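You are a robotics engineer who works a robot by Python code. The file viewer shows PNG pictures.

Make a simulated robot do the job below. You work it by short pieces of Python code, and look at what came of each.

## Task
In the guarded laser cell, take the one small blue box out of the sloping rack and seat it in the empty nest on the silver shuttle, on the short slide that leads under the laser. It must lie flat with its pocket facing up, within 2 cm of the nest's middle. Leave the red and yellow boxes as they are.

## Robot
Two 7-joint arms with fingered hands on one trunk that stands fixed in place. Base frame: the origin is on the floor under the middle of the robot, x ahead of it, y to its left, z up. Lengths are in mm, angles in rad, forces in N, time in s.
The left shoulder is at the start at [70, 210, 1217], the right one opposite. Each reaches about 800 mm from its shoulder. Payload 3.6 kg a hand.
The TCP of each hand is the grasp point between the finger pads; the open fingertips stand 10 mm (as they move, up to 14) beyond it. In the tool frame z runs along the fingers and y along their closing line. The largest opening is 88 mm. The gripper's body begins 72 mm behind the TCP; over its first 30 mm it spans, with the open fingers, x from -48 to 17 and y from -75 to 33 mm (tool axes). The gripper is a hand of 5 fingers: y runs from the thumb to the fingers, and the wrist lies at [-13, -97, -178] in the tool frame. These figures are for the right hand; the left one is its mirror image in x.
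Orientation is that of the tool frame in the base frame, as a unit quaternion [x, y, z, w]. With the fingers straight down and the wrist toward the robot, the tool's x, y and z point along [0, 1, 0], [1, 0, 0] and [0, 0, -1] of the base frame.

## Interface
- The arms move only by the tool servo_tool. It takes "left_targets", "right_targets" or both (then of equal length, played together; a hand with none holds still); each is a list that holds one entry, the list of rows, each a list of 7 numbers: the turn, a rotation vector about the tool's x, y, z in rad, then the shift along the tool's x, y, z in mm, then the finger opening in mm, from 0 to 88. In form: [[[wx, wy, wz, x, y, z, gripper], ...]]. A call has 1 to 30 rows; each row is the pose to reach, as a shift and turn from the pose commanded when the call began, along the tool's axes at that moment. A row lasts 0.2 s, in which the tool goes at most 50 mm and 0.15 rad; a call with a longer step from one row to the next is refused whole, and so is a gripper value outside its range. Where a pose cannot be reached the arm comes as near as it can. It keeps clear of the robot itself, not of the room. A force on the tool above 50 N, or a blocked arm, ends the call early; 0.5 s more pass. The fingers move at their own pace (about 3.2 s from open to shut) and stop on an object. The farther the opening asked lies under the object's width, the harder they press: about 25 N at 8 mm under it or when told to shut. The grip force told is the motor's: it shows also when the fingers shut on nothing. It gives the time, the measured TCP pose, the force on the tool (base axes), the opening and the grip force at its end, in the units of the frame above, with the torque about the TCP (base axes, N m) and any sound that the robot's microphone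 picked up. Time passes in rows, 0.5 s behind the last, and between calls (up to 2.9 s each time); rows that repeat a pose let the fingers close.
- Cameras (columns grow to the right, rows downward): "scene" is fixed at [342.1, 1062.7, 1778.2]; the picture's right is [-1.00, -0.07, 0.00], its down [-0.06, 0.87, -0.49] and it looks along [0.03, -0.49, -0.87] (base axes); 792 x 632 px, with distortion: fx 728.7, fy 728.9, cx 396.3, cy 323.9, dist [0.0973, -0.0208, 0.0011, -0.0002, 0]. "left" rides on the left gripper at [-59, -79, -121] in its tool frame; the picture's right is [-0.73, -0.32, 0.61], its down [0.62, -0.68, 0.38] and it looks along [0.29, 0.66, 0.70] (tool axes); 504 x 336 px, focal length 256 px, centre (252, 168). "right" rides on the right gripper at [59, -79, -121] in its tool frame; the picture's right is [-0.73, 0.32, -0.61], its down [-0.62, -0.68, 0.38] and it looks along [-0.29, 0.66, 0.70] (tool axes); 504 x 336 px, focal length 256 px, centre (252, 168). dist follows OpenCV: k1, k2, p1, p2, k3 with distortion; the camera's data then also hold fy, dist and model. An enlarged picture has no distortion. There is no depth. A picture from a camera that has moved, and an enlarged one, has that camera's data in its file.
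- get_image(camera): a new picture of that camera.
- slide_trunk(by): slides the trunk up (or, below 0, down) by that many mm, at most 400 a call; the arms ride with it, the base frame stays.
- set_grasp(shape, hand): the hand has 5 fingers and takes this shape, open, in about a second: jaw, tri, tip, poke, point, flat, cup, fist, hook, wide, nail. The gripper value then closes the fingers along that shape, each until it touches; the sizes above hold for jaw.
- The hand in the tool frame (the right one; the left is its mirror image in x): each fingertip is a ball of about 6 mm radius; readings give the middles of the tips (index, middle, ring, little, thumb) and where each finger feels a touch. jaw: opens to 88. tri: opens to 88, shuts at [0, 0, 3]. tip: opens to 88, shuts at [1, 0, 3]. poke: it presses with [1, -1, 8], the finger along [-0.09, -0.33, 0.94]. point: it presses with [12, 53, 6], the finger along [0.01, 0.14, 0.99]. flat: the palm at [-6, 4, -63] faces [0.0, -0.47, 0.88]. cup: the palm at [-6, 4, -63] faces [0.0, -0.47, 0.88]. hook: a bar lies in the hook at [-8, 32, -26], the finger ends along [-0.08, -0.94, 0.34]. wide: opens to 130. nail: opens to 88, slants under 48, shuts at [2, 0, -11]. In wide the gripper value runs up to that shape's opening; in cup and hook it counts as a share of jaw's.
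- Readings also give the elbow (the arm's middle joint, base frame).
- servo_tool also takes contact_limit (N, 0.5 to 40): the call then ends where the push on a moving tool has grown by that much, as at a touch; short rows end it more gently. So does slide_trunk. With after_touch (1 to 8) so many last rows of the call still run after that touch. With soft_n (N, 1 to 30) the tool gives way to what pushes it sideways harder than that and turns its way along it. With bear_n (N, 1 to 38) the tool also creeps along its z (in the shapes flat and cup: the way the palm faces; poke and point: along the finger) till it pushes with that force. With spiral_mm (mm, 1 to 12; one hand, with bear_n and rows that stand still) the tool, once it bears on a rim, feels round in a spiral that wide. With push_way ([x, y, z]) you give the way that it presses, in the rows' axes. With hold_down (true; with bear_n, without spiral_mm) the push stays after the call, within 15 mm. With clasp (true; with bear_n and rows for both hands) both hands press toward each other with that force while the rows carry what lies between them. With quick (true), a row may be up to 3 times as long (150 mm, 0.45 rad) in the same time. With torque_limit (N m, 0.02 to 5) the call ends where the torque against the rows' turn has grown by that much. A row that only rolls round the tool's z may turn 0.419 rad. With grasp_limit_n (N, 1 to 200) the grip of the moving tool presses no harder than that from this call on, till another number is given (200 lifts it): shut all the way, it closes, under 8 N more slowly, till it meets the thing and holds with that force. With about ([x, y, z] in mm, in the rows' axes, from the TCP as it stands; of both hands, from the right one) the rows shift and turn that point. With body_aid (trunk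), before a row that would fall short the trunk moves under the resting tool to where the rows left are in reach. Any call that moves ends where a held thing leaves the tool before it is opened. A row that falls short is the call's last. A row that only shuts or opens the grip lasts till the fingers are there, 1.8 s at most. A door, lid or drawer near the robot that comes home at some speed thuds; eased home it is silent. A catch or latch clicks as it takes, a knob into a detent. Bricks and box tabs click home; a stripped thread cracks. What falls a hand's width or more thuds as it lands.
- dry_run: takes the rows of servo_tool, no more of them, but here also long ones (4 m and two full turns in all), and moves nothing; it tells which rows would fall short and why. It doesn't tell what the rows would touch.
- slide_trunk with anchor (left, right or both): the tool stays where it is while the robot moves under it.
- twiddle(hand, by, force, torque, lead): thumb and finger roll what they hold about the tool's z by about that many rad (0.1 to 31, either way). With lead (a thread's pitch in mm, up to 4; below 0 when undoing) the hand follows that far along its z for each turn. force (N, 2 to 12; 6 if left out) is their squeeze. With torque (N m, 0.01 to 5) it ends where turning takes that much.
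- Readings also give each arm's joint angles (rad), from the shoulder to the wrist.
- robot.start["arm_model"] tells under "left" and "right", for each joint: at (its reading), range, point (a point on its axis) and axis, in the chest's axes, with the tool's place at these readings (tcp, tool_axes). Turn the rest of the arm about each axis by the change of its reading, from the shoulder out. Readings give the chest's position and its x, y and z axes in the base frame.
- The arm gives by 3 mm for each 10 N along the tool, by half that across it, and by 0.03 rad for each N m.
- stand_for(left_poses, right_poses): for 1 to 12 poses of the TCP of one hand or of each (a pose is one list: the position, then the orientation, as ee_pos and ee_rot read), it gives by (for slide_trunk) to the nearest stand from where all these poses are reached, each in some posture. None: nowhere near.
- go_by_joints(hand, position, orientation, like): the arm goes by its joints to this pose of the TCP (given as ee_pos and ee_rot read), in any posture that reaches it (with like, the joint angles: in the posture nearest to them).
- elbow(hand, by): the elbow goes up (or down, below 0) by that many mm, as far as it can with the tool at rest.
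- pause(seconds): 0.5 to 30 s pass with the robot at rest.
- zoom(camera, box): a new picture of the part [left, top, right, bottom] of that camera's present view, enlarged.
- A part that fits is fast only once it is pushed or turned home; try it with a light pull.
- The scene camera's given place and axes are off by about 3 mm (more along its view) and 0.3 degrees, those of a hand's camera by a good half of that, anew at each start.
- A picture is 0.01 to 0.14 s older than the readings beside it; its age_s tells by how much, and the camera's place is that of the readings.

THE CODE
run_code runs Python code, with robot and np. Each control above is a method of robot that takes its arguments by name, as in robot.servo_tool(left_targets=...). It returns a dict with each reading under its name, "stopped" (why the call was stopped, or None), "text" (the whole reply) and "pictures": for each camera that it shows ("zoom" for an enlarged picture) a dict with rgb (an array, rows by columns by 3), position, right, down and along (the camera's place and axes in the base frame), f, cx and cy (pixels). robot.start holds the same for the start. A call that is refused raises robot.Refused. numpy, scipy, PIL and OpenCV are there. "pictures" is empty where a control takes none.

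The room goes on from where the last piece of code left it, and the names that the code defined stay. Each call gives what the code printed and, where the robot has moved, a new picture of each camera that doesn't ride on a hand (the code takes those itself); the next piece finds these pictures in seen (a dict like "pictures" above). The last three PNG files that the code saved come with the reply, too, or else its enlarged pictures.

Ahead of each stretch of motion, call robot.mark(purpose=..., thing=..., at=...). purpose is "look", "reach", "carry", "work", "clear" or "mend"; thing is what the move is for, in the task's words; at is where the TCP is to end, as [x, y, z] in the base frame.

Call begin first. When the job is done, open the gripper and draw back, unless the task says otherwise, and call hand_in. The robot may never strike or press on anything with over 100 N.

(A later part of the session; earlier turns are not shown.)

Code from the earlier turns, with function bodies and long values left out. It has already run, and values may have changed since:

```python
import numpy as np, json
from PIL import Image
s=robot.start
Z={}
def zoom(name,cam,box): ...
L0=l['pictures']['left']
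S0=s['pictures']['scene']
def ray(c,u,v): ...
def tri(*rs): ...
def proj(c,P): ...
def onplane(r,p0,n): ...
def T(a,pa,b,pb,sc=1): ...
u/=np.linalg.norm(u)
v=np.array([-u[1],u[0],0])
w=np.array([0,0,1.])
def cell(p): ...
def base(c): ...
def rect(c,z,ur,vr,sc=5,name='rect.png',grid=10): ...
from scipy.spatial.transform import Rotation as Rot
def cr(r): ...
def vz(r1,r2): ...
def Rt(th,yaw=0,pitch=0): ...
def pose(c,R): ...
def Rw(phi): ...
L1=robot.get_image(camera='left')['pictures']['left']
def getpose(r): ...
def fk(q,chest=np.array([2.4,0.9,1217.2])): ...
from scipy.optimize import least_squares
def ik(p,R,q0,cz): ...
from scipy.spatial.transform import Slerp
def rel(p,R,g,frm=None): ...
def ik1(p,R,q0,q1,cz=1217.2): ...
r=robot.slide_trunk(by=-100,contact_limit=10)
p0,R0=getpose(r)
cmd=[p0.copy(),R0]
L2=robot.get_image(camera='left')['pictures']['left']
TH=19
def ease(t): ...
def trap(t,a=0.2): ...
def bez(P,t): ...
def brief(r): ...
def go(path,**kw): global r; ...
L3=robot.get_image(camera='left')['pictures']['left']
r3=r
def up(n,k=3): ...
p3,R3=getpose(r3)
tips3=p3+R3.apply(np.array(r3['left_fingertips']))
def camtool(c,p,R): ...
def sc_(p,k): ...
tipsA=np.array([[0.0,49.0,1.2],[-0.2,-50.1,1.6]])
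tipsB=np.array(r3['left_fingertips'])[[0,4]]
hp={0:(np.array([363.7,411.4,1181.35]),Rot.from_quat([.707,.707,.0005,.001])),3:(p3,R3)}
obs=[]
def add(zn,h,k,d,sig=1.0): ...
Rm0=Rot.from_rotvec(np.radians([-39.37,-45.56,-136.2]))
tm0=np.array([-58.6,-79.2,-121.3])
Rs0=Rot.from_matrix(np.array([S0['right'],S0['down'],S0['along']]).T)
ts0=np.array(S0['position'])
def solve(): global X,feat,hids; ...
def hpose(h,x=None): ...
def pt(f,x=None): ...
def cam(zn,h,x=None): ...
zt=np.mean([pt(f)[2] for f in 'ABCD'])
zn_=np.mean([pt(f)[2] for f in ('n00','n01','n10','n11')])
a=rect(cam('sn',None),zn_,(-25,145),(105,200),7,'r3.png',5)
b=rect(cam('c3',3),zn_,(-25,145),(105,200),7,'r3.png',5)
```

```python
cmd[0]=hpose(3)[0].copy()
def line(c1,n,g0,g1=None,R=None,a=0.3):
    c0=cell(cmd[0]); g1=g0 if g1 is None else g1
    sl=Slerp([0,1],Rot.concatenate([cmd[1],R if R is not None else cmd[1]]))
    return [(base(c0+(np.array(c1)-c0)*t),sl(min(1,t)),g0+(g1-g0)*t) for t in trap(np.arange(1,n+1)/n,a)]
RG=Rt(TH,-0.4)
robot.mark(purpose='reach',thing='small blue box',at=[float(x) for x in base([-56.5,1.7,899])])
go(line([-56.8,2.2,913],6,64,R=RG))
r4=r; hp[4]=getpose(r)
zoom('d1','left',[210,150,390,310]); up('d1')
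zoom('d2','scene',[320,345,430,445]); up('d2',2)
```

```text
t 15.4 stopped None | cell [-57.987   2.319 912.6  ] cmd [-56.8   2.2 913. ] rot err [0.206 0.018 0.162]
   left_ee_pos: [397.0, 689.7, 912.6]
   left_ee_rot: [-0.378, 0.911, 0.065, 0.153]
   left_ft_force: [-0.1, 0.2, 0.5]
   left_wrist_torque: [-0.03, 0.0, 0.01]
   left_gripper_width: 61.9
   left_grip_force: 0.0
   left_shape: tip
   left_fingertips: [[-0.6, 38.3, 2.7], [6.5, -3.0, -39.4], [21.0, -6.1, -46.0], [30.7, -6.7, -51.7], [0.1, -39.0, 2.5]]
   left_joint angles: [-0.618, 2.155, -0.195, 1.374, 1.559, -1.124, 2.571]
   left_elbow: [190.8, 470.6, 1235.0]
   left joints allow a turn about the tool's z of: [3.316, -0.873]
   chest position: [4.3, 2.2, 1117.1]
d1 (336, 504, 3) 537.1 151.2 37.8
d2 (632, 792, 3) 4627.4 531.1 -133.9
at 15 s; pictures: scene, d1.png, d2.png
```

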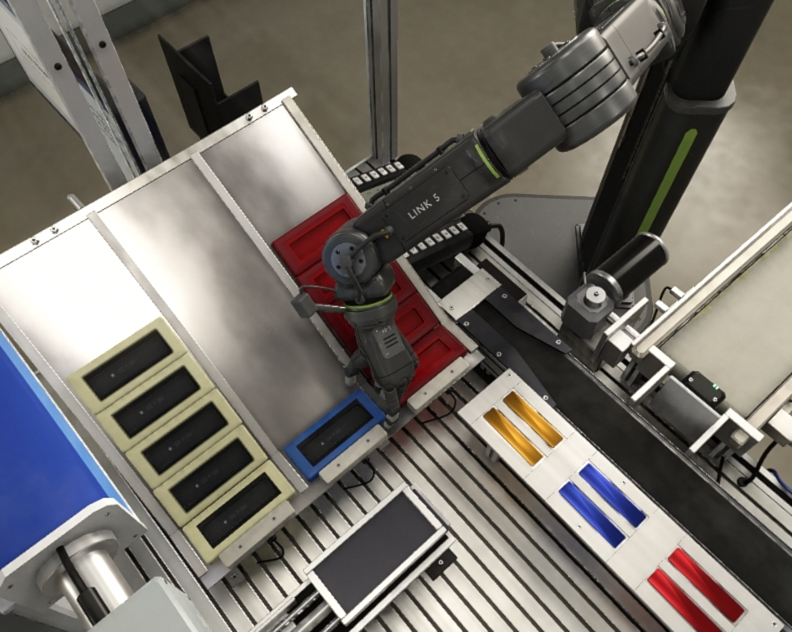

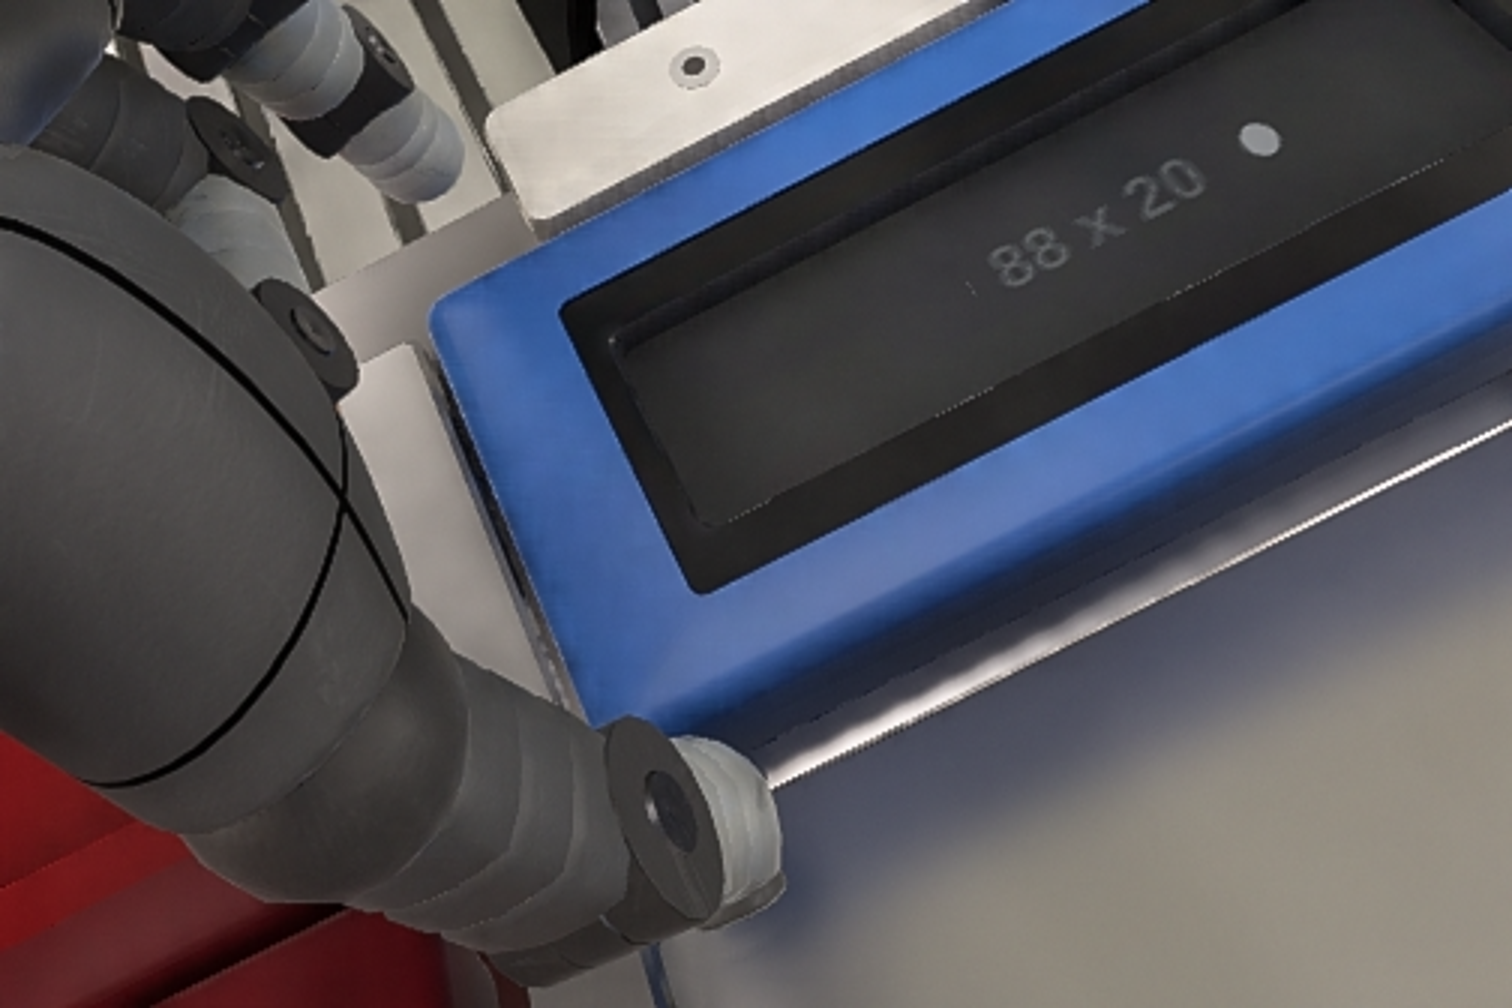

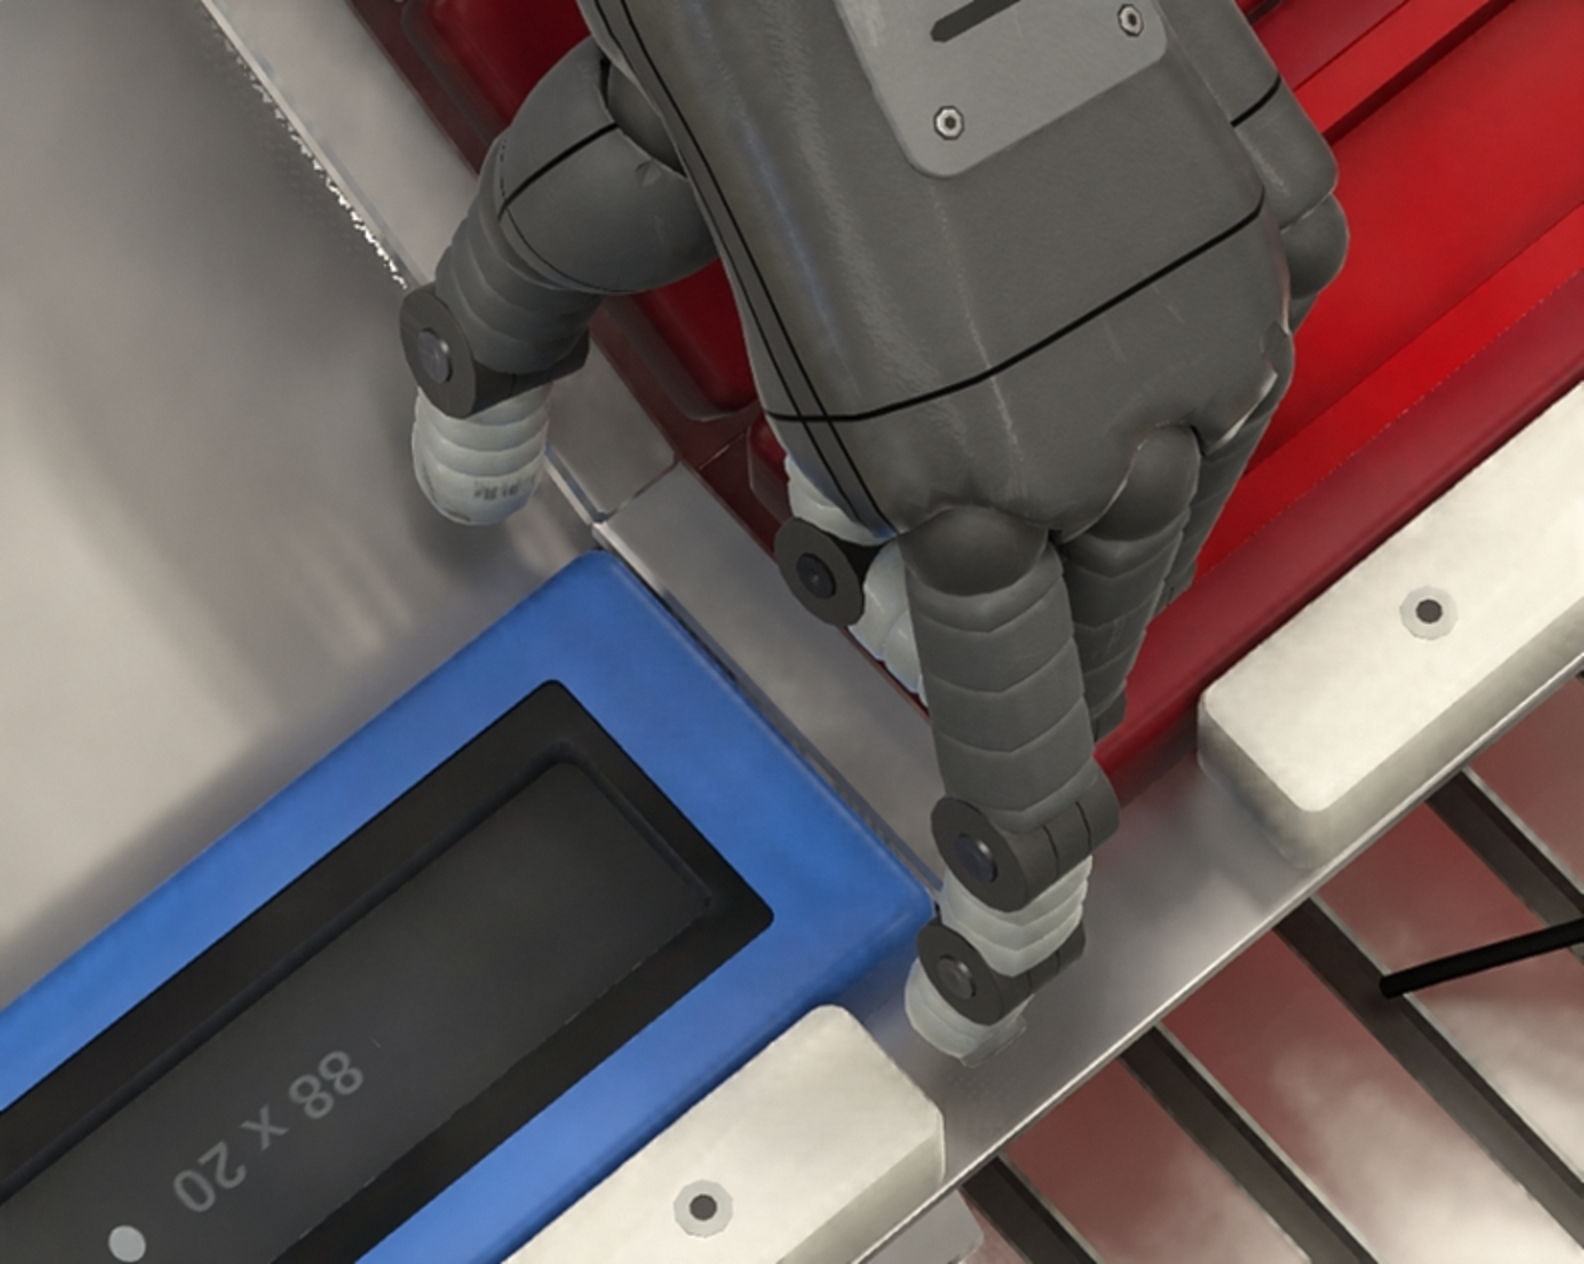

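```python
add('d1',4,3,{'C':(559,307),'B':(699,597),'dot':(1259,139),'sn':(694,66)},.7)
add('d2',None,2,{('t',4,tuple(tipsB[0])):(960,1005),('t',4,tuple(tipsB[1])):(477,463)},2.5)
solve()
for f in feat: print(f,cell(pt(f)))
print('hand',cell(hpose(4)[0]),'tips',cell(pt(('t',4,tipsB[0]))),cell(pt(('t',4,tipsB[1]))))
print('direct index',cell(tri(ray(cam('d1',4),*sc_((411,149),3)),ray(cam('d2',None),*sc_((960,1005),2)))[0]))
print('direct thumb',cell(tri(ray(cam('d1',4),*sc_((700,822),3)),ray(cam('d2',None),*sc_((477,463),2)))[0]))
```

```text
cost 13.900869052317521 n 53 
scene [-2.407 -0.502 -1.32   0.11   0.021 -0.248] mount [-0.138  0.4   -0.718  0.026 -0.057 -0.099] 
poses [[ 0.432 -0.401 -0.223 -0.055  0.05   0.013]
 [-0.334 -0.12   0.279 -0.012  0.005  0.119]
 [ 0.099  0.563  0.052 -0.027 -0.027 -0.151]]
A [ 48.273 -16.447 901.453]
B [-49.836 -16.029 901.392]
C [-49.595  19.341 901.452]
D [ 48.41   18.768 901.783]
dot [ 20.537   1.176 897.745]
n00 [-12.648 116.71  941.435]
n01 [-12.64  188.708 940.69 ]
n10 [133.317 115.813 940.659]
n11 [133.952 186.968 939.519]
sf [ 24.26   38.148 903.405]
sn [-23.677  38.435 903.363]
hand [-57.518   2.645 912.652] tips [-55.806  40.939 910.377] [-57.057 -36.354 910.175]
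direct index [-55.791  41.265 910.085]
direct thumb [-57.238 -36.418 910.396]
at 15 s; pictures: none, as the robot has not moved
```

```python
cmd[0]=hpose(4)[0].copy()
RG=Rt(TH,1.0)
go(line([-56.4,1.9,898.8],5,64,60,R=RG),contact_limit=5)
if not r['stopped']:
    go([(cmd[0],cmd[1],44)]*3)
r5=r
zoom('e1','left',[210,130,420,310]); up('e1')
zoom('e2','scene',[320,350,430,450]); up('e2',2)
```

```text
t 17.1 stopped None | cell [-56.782   2.807 899.8  ] cmd [-56.4   1.9 898.8] rot err [-0.035 -0.186  0.006]
   left_ee_pos: [397.5, 690.9, 899.8]
   left_ee_rot: [-0.388, 0.906, 0.064, 0.153]
   left_ft_force: [0.1, 0.2, 2.7]
   left_wrist_torque: [-0.06, -0.11, 0.0]
   left_gripper_width: 60.8
   left_grip_force: 0.1
   left_shape: tip
   left_fingertips: [[0.2, 37.0, 2.7], [6.5, -3.0, -39.4], [21.0, -6.1, -46.0], [30.7, -6.7, -51.7], [-1.4, -34.8, 2.3]]
   left_touch: [-, -, -, -, [4.1, -39.6, 10.6]]
   left_joint angles: [-0.677, 2.147, -0.157, 1.346, 1.567, -1.119, 2.595]
   left_elbow: [194.9, 472.3, 1224.2]
   left joints allow a turn about the tool's z of: [3.316, -0.873]
   chest position: [3.8, 1.9, 1117.1]
t 18.9 stopped None | cell [-54.734   2.442 897.   ] cmd [-56.4   1.9 898.8] rot err [-0.01  -0.052  0.238]
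   left_ee_pos: [399.2, 692.1, 897.0]
   left_ee_rot: [-0.39, 0.906, 0.065, 0.152]
   left_ft_force: [-0.5, 0.2, 1.5]
   left_mean force: [-1.11, -0.49, 1.51]
   left_wrist_torque: [-0.08, -0.03, 0.01]
   left_gripper_width: 48.5
   left_grip_force: 13.5
   left_shape: tip
   left_fingertips: [[-1.5, 28.9, 3.2], [7.8, -1.6, -49.6], [20.9, -5.6, -54.4], [31.2, -5.8, -57.4], [0.5, -32.7, 2.6]]
   left_touch: [[-1.2, 25.6, 2.7], -, -, -, [0.3, -30.0, 3.9]]
   left_joint angles: [-0.686, 2.147, -0.152, 1.342, 1.569, -1.121, 2.595]
   left_elbow: [196.0, 470.5, 1225.0]
   left joints allow a turn about the tool's z of: [3.316, -0.873]
   chest position: [4.1, 2.3, 1117.1]
e1 (336, 504, 3) 477.5 134.4 70.9
e2 (632, 792, 3) 4631.1 531.1 -165.8
at 19 s; pictures: scene, e1.png, e2.png
```

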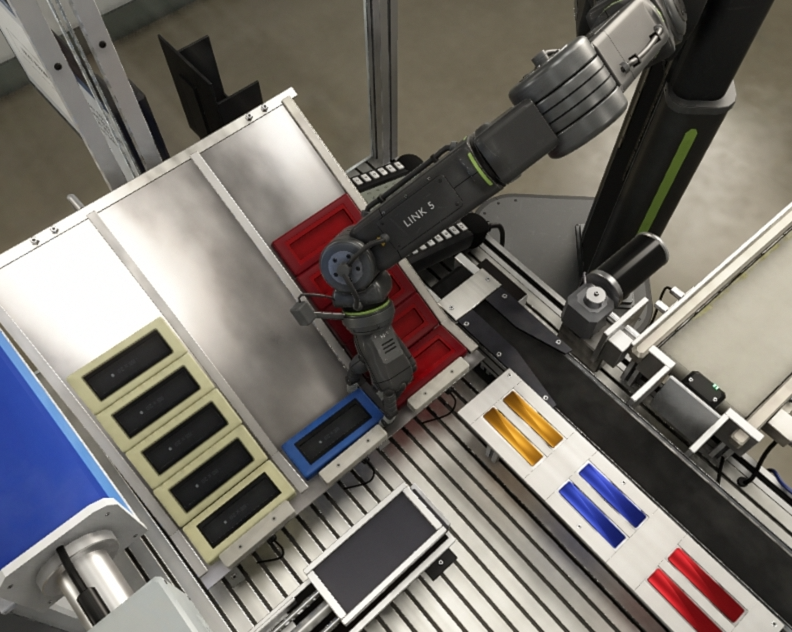

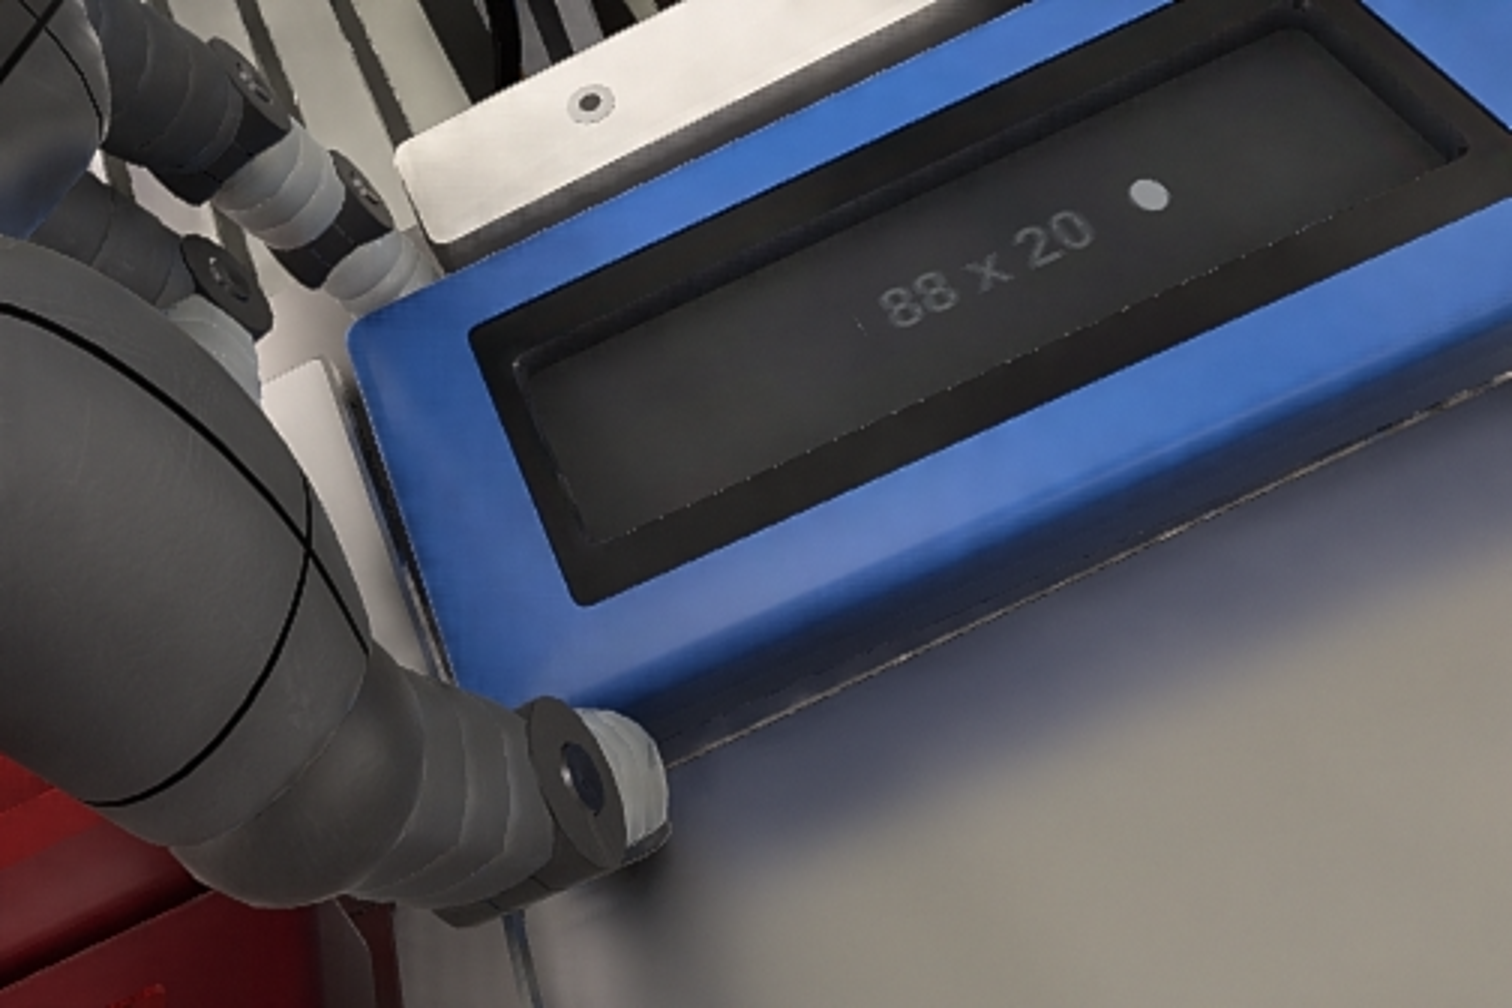

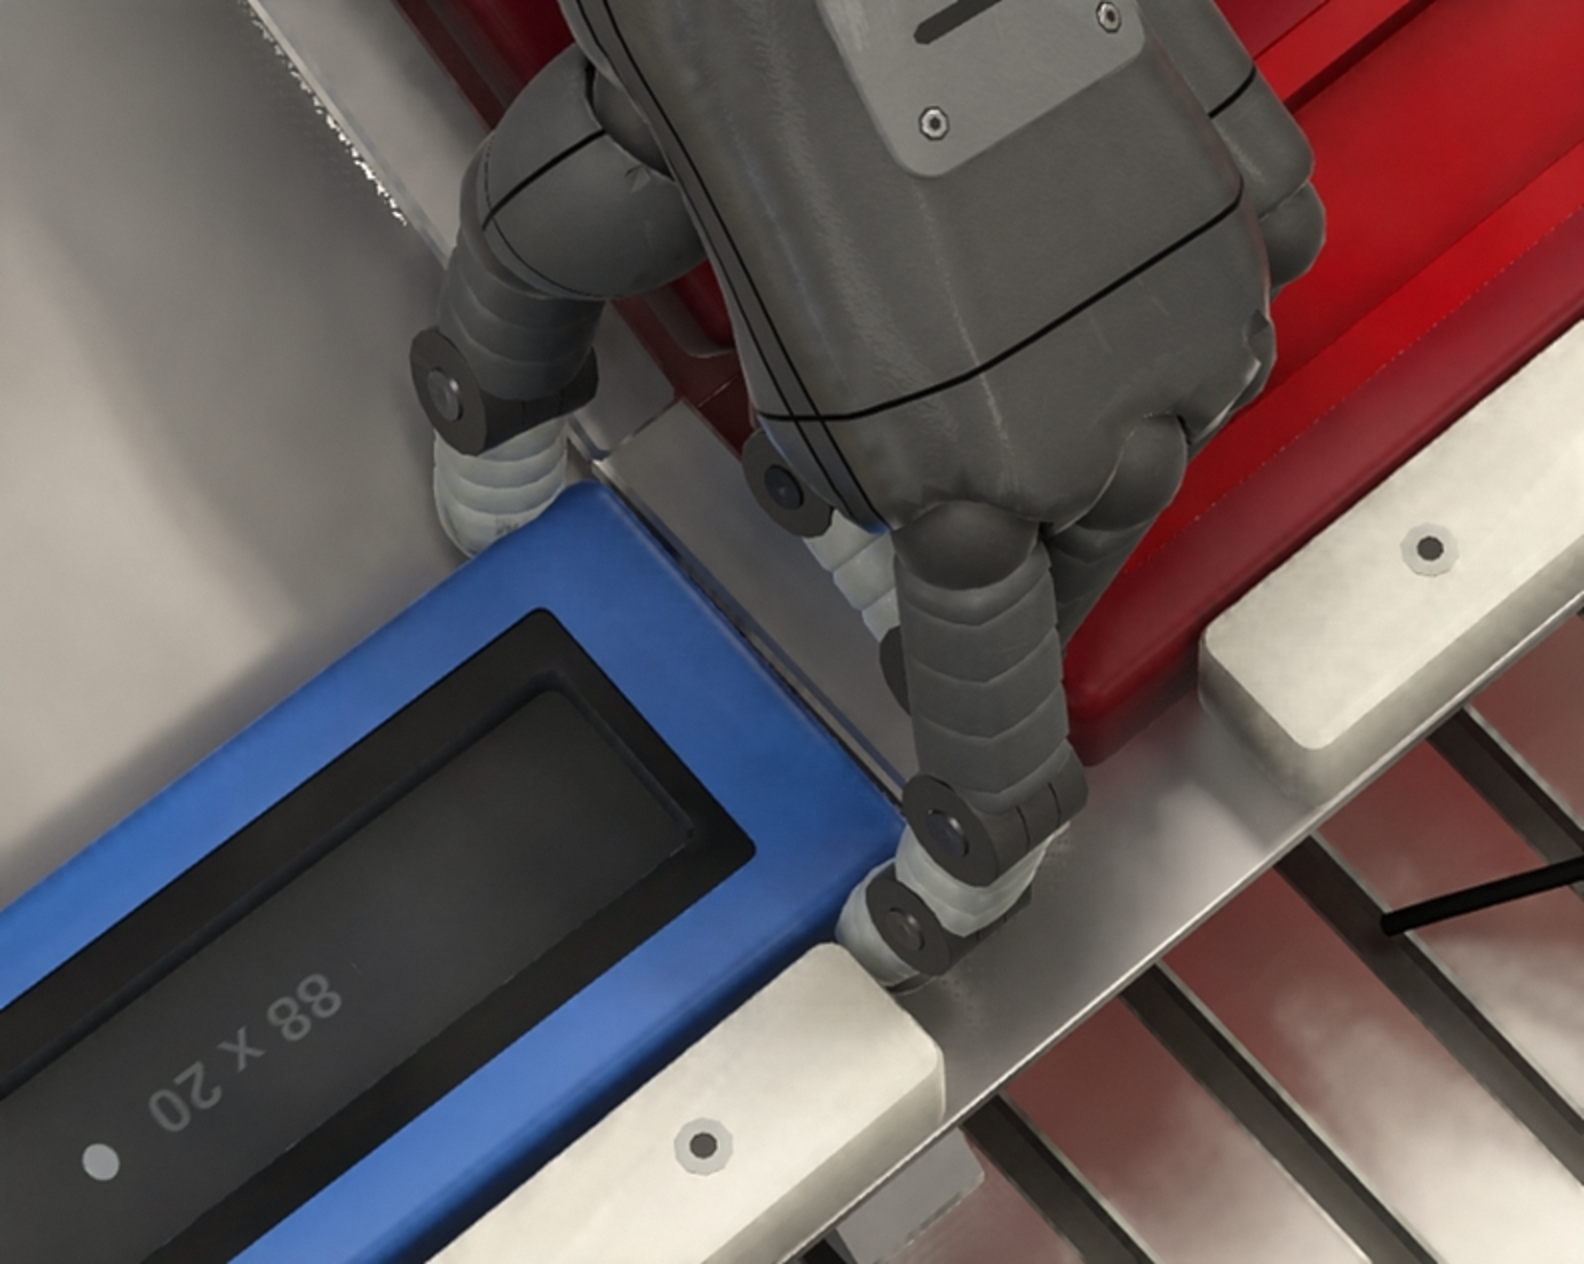

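```python
robot.mark(purpose='carry',thing='small blue box',at=[float(x) for x in base([6,153,950])])
G=38
go([(cmd[0],cmd[1],G)]+line([-56.8,1.6,924],6,G))
r6=r
zoom('f1','left',[210,90,480,300]); up('f1')
zoom('f2','scene',[270,350,440,490]); up('f2',2)
```

```text
t 20.9 stopped None | cell [-57.351   2.386 924.5  ] cmd [-56.8   1.6 924. ] rot err [ 0.111 -0.     0.152]
   left_ee_pos: [397.4, 690.2, 924.5]
   left_ee_rot: [-0.389, 0.906, 0.066, 0.152]
   left_ft_force: [0.4, 0.0, 0.7]
   left_wrist_torque: [-0.02, 0.03, 0.01]
   left_gripper_width: 44.8
   left_grip_force: 21.6
   left_shape: tip
   left_fingertips: [[-6.1, 28.3, 4.1], [7.8, -1.6, -49.6], [20.7, -4.4, -55.4], [31.7, -4.5, -59.6], [6.5, -32.3, 1.6]]
   left_touch: [[-4.9, 24.6, 4.0], -, -, -, [6.7, -29.1, 1.9]]
   left_joint angles: [-0.597, 2.159, -0.183, 1.361, 1.578, -1.166, 2.56]
   left_elbow: [185.8, 468.3, 1240.1]
   left joints allow a turn about the tool's z of: [3.316, -0.698]
   chest position: [4.4, 2.3, 1117.1]
f1 (336, 504, 3) 409.3 103.2 124.8
f2 (632, 792, 3) 3313.3 582.8 -118.3
at 21 s; pictures: scene, f1.png, f2.png
```

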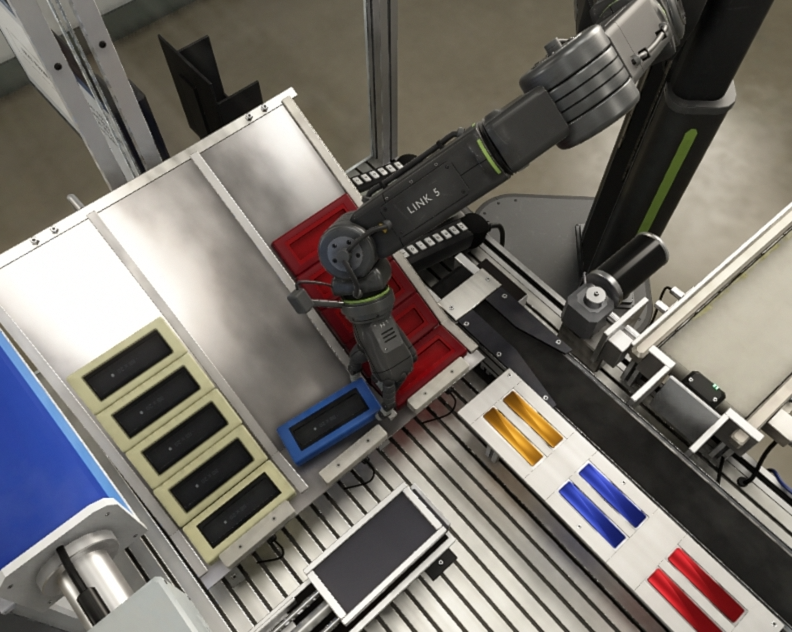

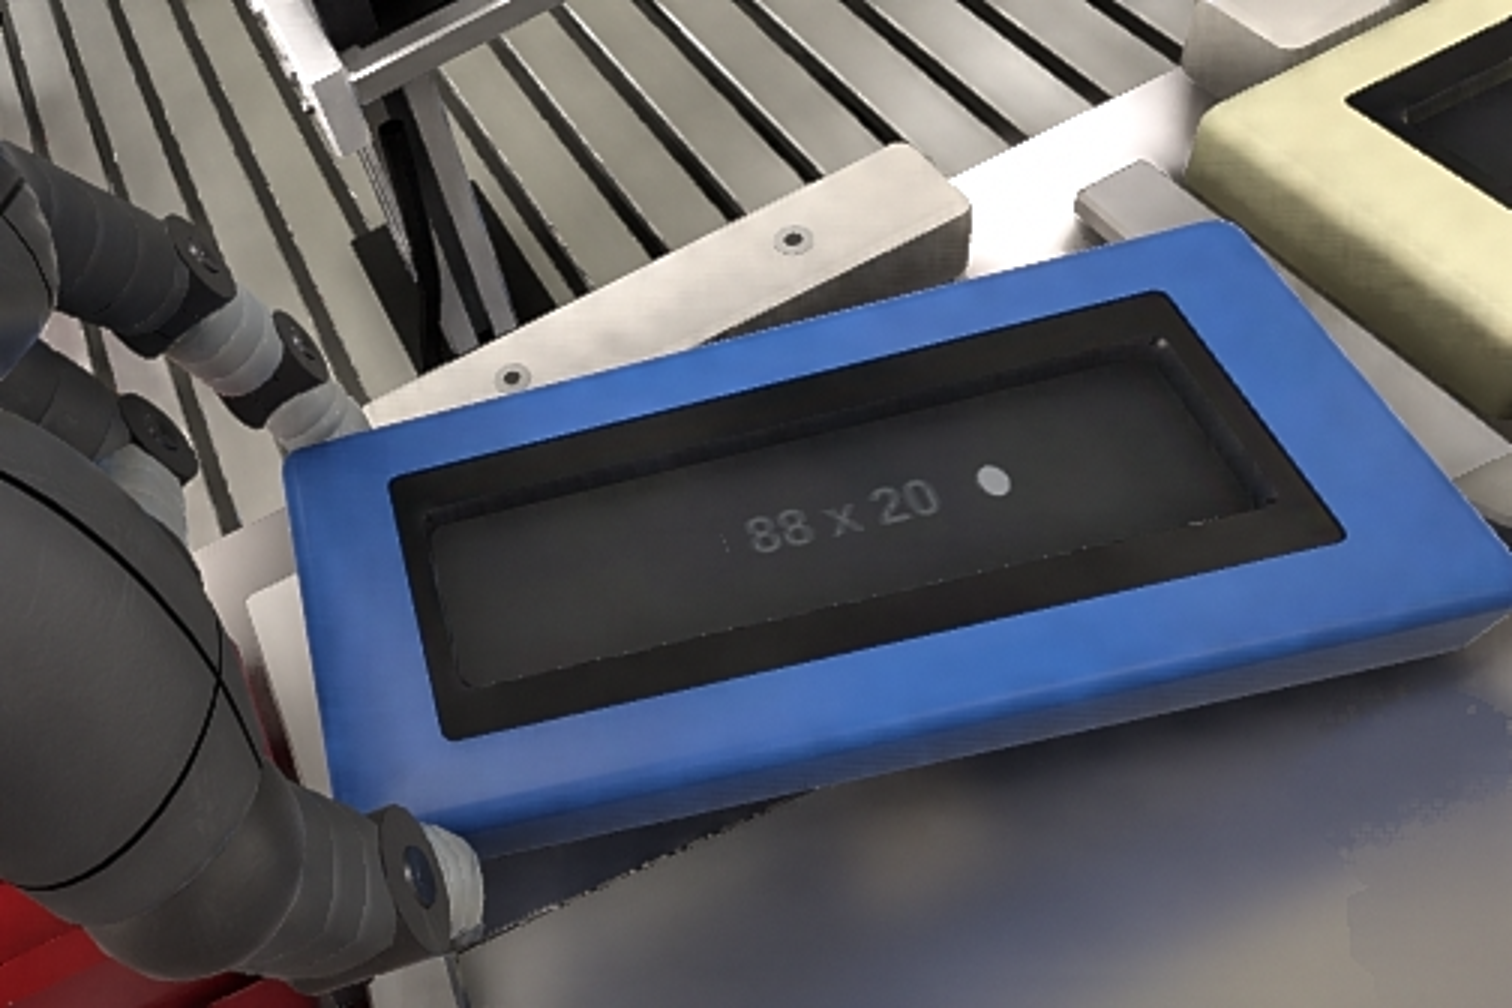

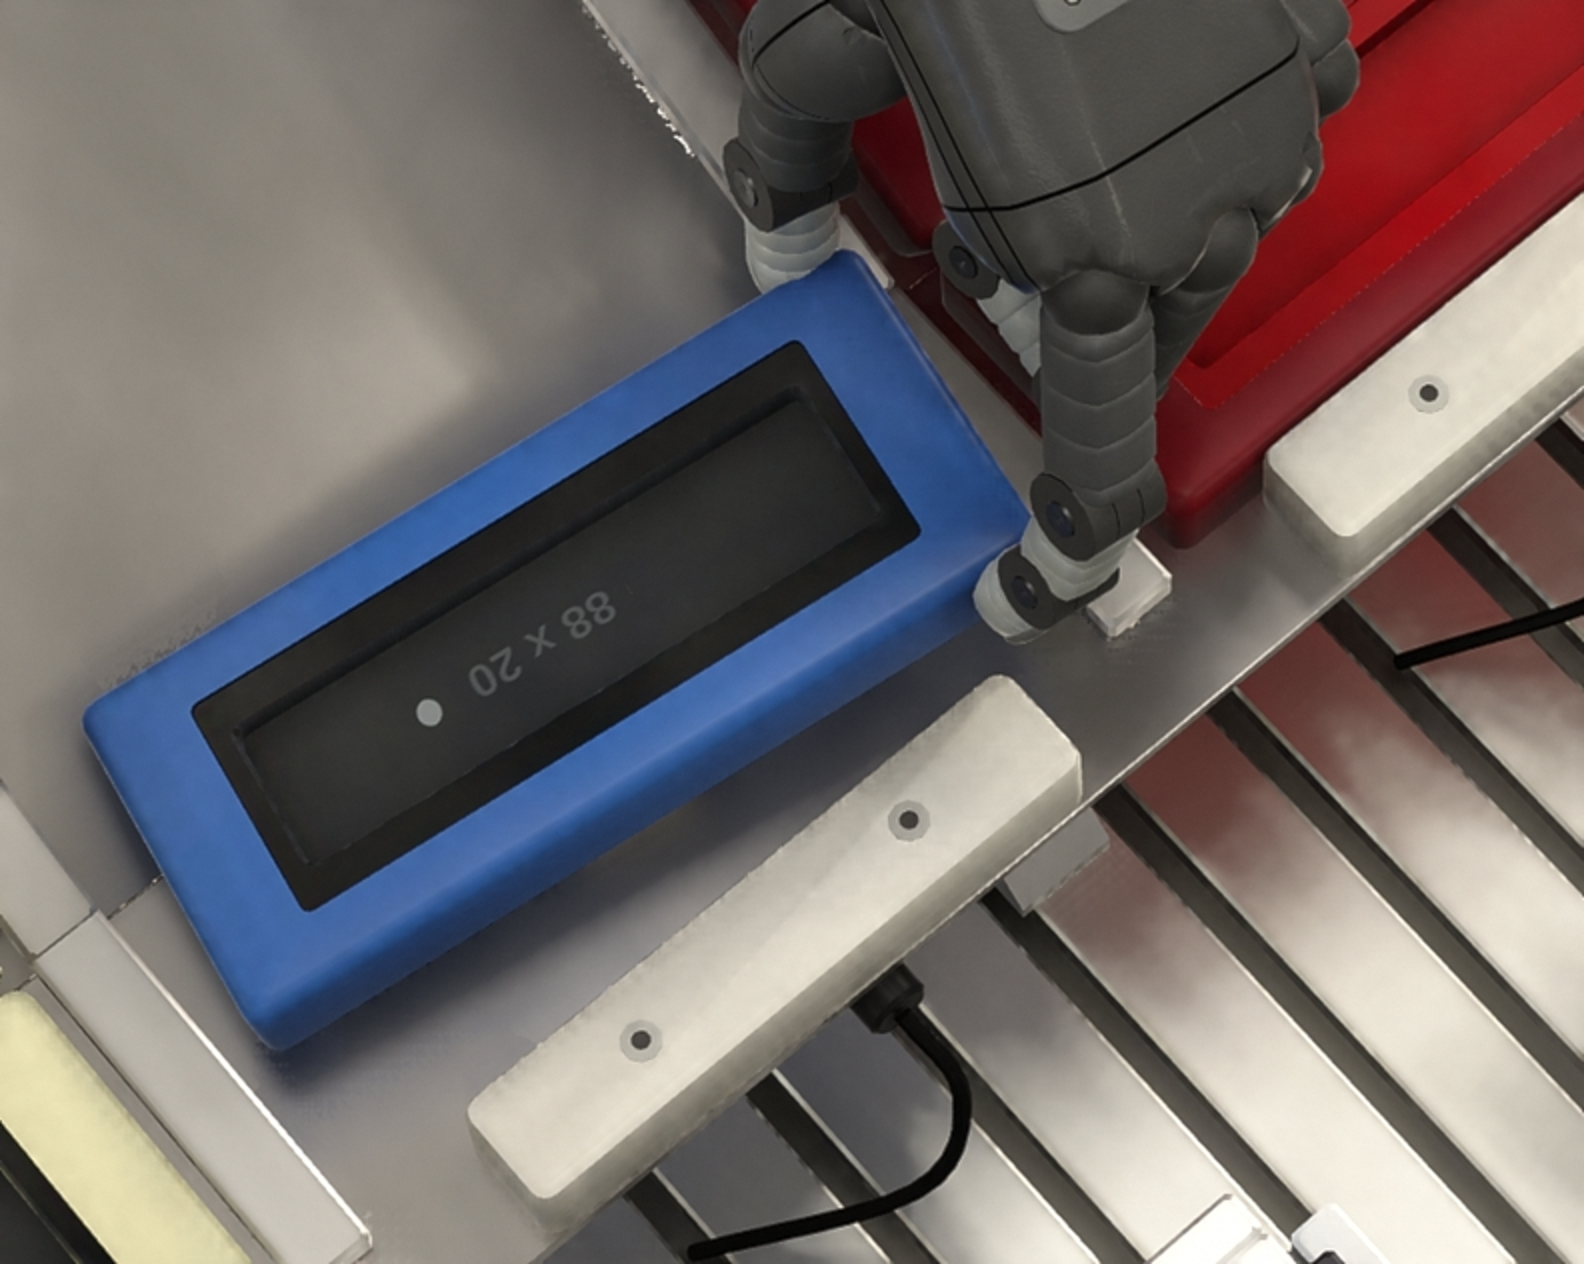

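```python
hp[6]=getpose(r6)
add('f1',6,3,{'sn':(512,377),'sf':(793,240)},.7)
solve()
Pb=np.array([pt(f) for f in 'ABCD']); cb=Pb.mean(0)
ex=(Pb[0]+Pb[3]-Pb[1]-Pb[2]);ex[2]=0;ex/=np.linalg.norm(ex); Rb0=Rot.from_matrix(np.array([ex,np.cross(w,ex),w]).T)
model={f:Rb0.inv().apply(pt(f)-cb) for f in ('A','B','C','D','dot')}
Rcell=Rot.from_matrix(np.array([u,v,w]).T)
def boxfit(views,c0):
    def f(x):
        R=Rcell*Rot.from_rotvec(x[3:]); o=[]
        for c,k,d in views:
            for n,p in d.items(): o.append(proj(c,x[:3]+R.apply(model[n]))[0]-sc_(p,k))
        return np.concatenate(o)
    o=least_squares(f,np.r_[c0,0,0,0]); R=Rcell*Rot.from_rotvec(o.x[3:])
    print('box top centre',cell(o.x[:3]),'rot (u,v,z) deg',np.degrees(o.x[3:]),'rms',np.sqrt(np.mean(o.fun**2)))
    print('bottom corners',np.array([cell(o.x[:3]+R.apply([a*63,b*27,-16])) for a in(-1,1) for b in(-1,1)]).round(1))
    return o.x[:3],R
pb,Rb=boxfit([(cam('f1',6),3,{'A':(1349,539),'B':(444,742),'C':(388,479),'D':(1163,288),'dot':(993,480)}),
        (cam('f2',None),2,{'A':(190,710),'B':(797,338),'C':(922,532),'D':(308,914),'dot':(429,712)})],cb)
ph,Rh=hpose(6); print('hand',cell(ph))
tb,Rtb=Rh.inv().apply(pb-ph),Rh.inv()*Rb
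for t in np.array(r6['left_fingertips'])[[0,4]]: print('tip in box',Rtb.inv().apply(t-tb))
Pn=np.array([pt(f) for f in ('n00','n01','n10','n11')]); print('nest',cell(Pn.mean(0)))
```

```text
cost 14.593862914284374 n 57 
scene [-2.541 -0.405 -1.247  0.112  0.037 -0.233] mount [-0.163  0.388 -0.726  0.028 -0.048 -0.107] 
poses [[ 0.312 -0.331 -0.224 -0.05   0.059  0.024]
 [-0.608  0.057  0.383 -0.007  0.017  0.129]
 [-0.181  0.735  0.179 -0.023 -0.022 -0.147]
 [ 0.685 -0.428 -0.236 -0.004 -0.01  -0.016]]
box top centre [ -2.292 -10.768 920.643] rot (u,v,z) deg [  3.095   6.72  -10.426] rms 0.7746664437828242
bottom corners [[-70.6 -25.1 911.3]
 [-60.6  27.9 913.6]
 [ 52.5 -47.4 896. ]
 [ 62.4   5.6 898.3]]
hand [-57.173   1.598 924.264]
tip in box [-54.66   31.273  -6.246]
tip in box [-54.904 -30.668  -5.436]
nest [ 60.372 152.38  940.685]
at 21 s; pictures: none, as the robot has not moved
```

```python
cmd[0]=ph.copy()
Rn=Rcell*Rot.from_rotvec([0,0,np.radians(-0.4)])
Rh_t=Rn*Rtb.inv()
pn=Pn.mean(0).copy(); pn[2]=937+16
ph_t=pn-Rh_t.apply(tb); print(cell(ph_t))
print(robot.dry_run(left_targets=[[rel(base([-57,2,975]),Rh_t,G),rel(ph_t+[0,0,25],Rh_t,G),rel(ph_t,Rh_t,G)]])['text'])
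Rmid=Slerp([0,1],Rot.concatenate([cmd[1],Rh_t]))(0.5)
go(line([-56,1.6,940],4,G,R=Rmid))
r7=r
zoom('g1','left',[210,90,480,300]); up('g1')
zoom('g2','scene',[270,350,440,490]); up('g2',2)
```

```text
[  4.157 154.996 949.683]
every row is in reach
left fingertips at the last pose, as now bent (base frame): [[313.0, 863.0, 946.0], [317.0, 819.0, 990.0], [310.0, 805.0, 990.0], [305.0, 796.0, 989.0], [356.0, 819.0, 946.0]]
t 22.3 stopped None | cell [-56.362   2.098 938.4  ] cmd [-56.    1.6 940. ] rot err [-0.116 -0.079 -0.175]
   left_ee_pos: [398.3, 690.7, 938.4]
   left_ee_rot: [-0.427, 0.884, 0.069, 0.181]
   left_ft_force: [0.4, 0.7, -0.8]
   left_wrist_torque: [0.01, 0.03, 0.01]
   left_gripper_width: 44.5
   left_grip_force: 19.1
   left_shape: tip
   left_fingertips: [[-2.5, 28.4, 4.0], [7.8, -1.6, -49.6], [20.7, -4.4, -55.4], [31.7, -4.5, -59.6], [3.1, -32.4, 2.5]]
   left_touch: [[-2.0, 26.1, 4.4], -, -, -, [3.2, -29.4, 2.2]]
   left_joint angles: [-0.553, 2.166, -0.194, 1.367, 1.588, -1.194, 2.642]
   left_elbow: [185.2, 466.1, 1243.5]
   left joints allow a turn about the tool's z of: [3.491, -0.873]
   chest position: [4.4, 2.3, 1117.1]
g1 (336, 504, 3) 409.3 103.2 124.8
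g2 (632, 792, 3) 3313.3 582.8 -118.3
at 22 s; pictures: scene, g1.png, g2.png
```

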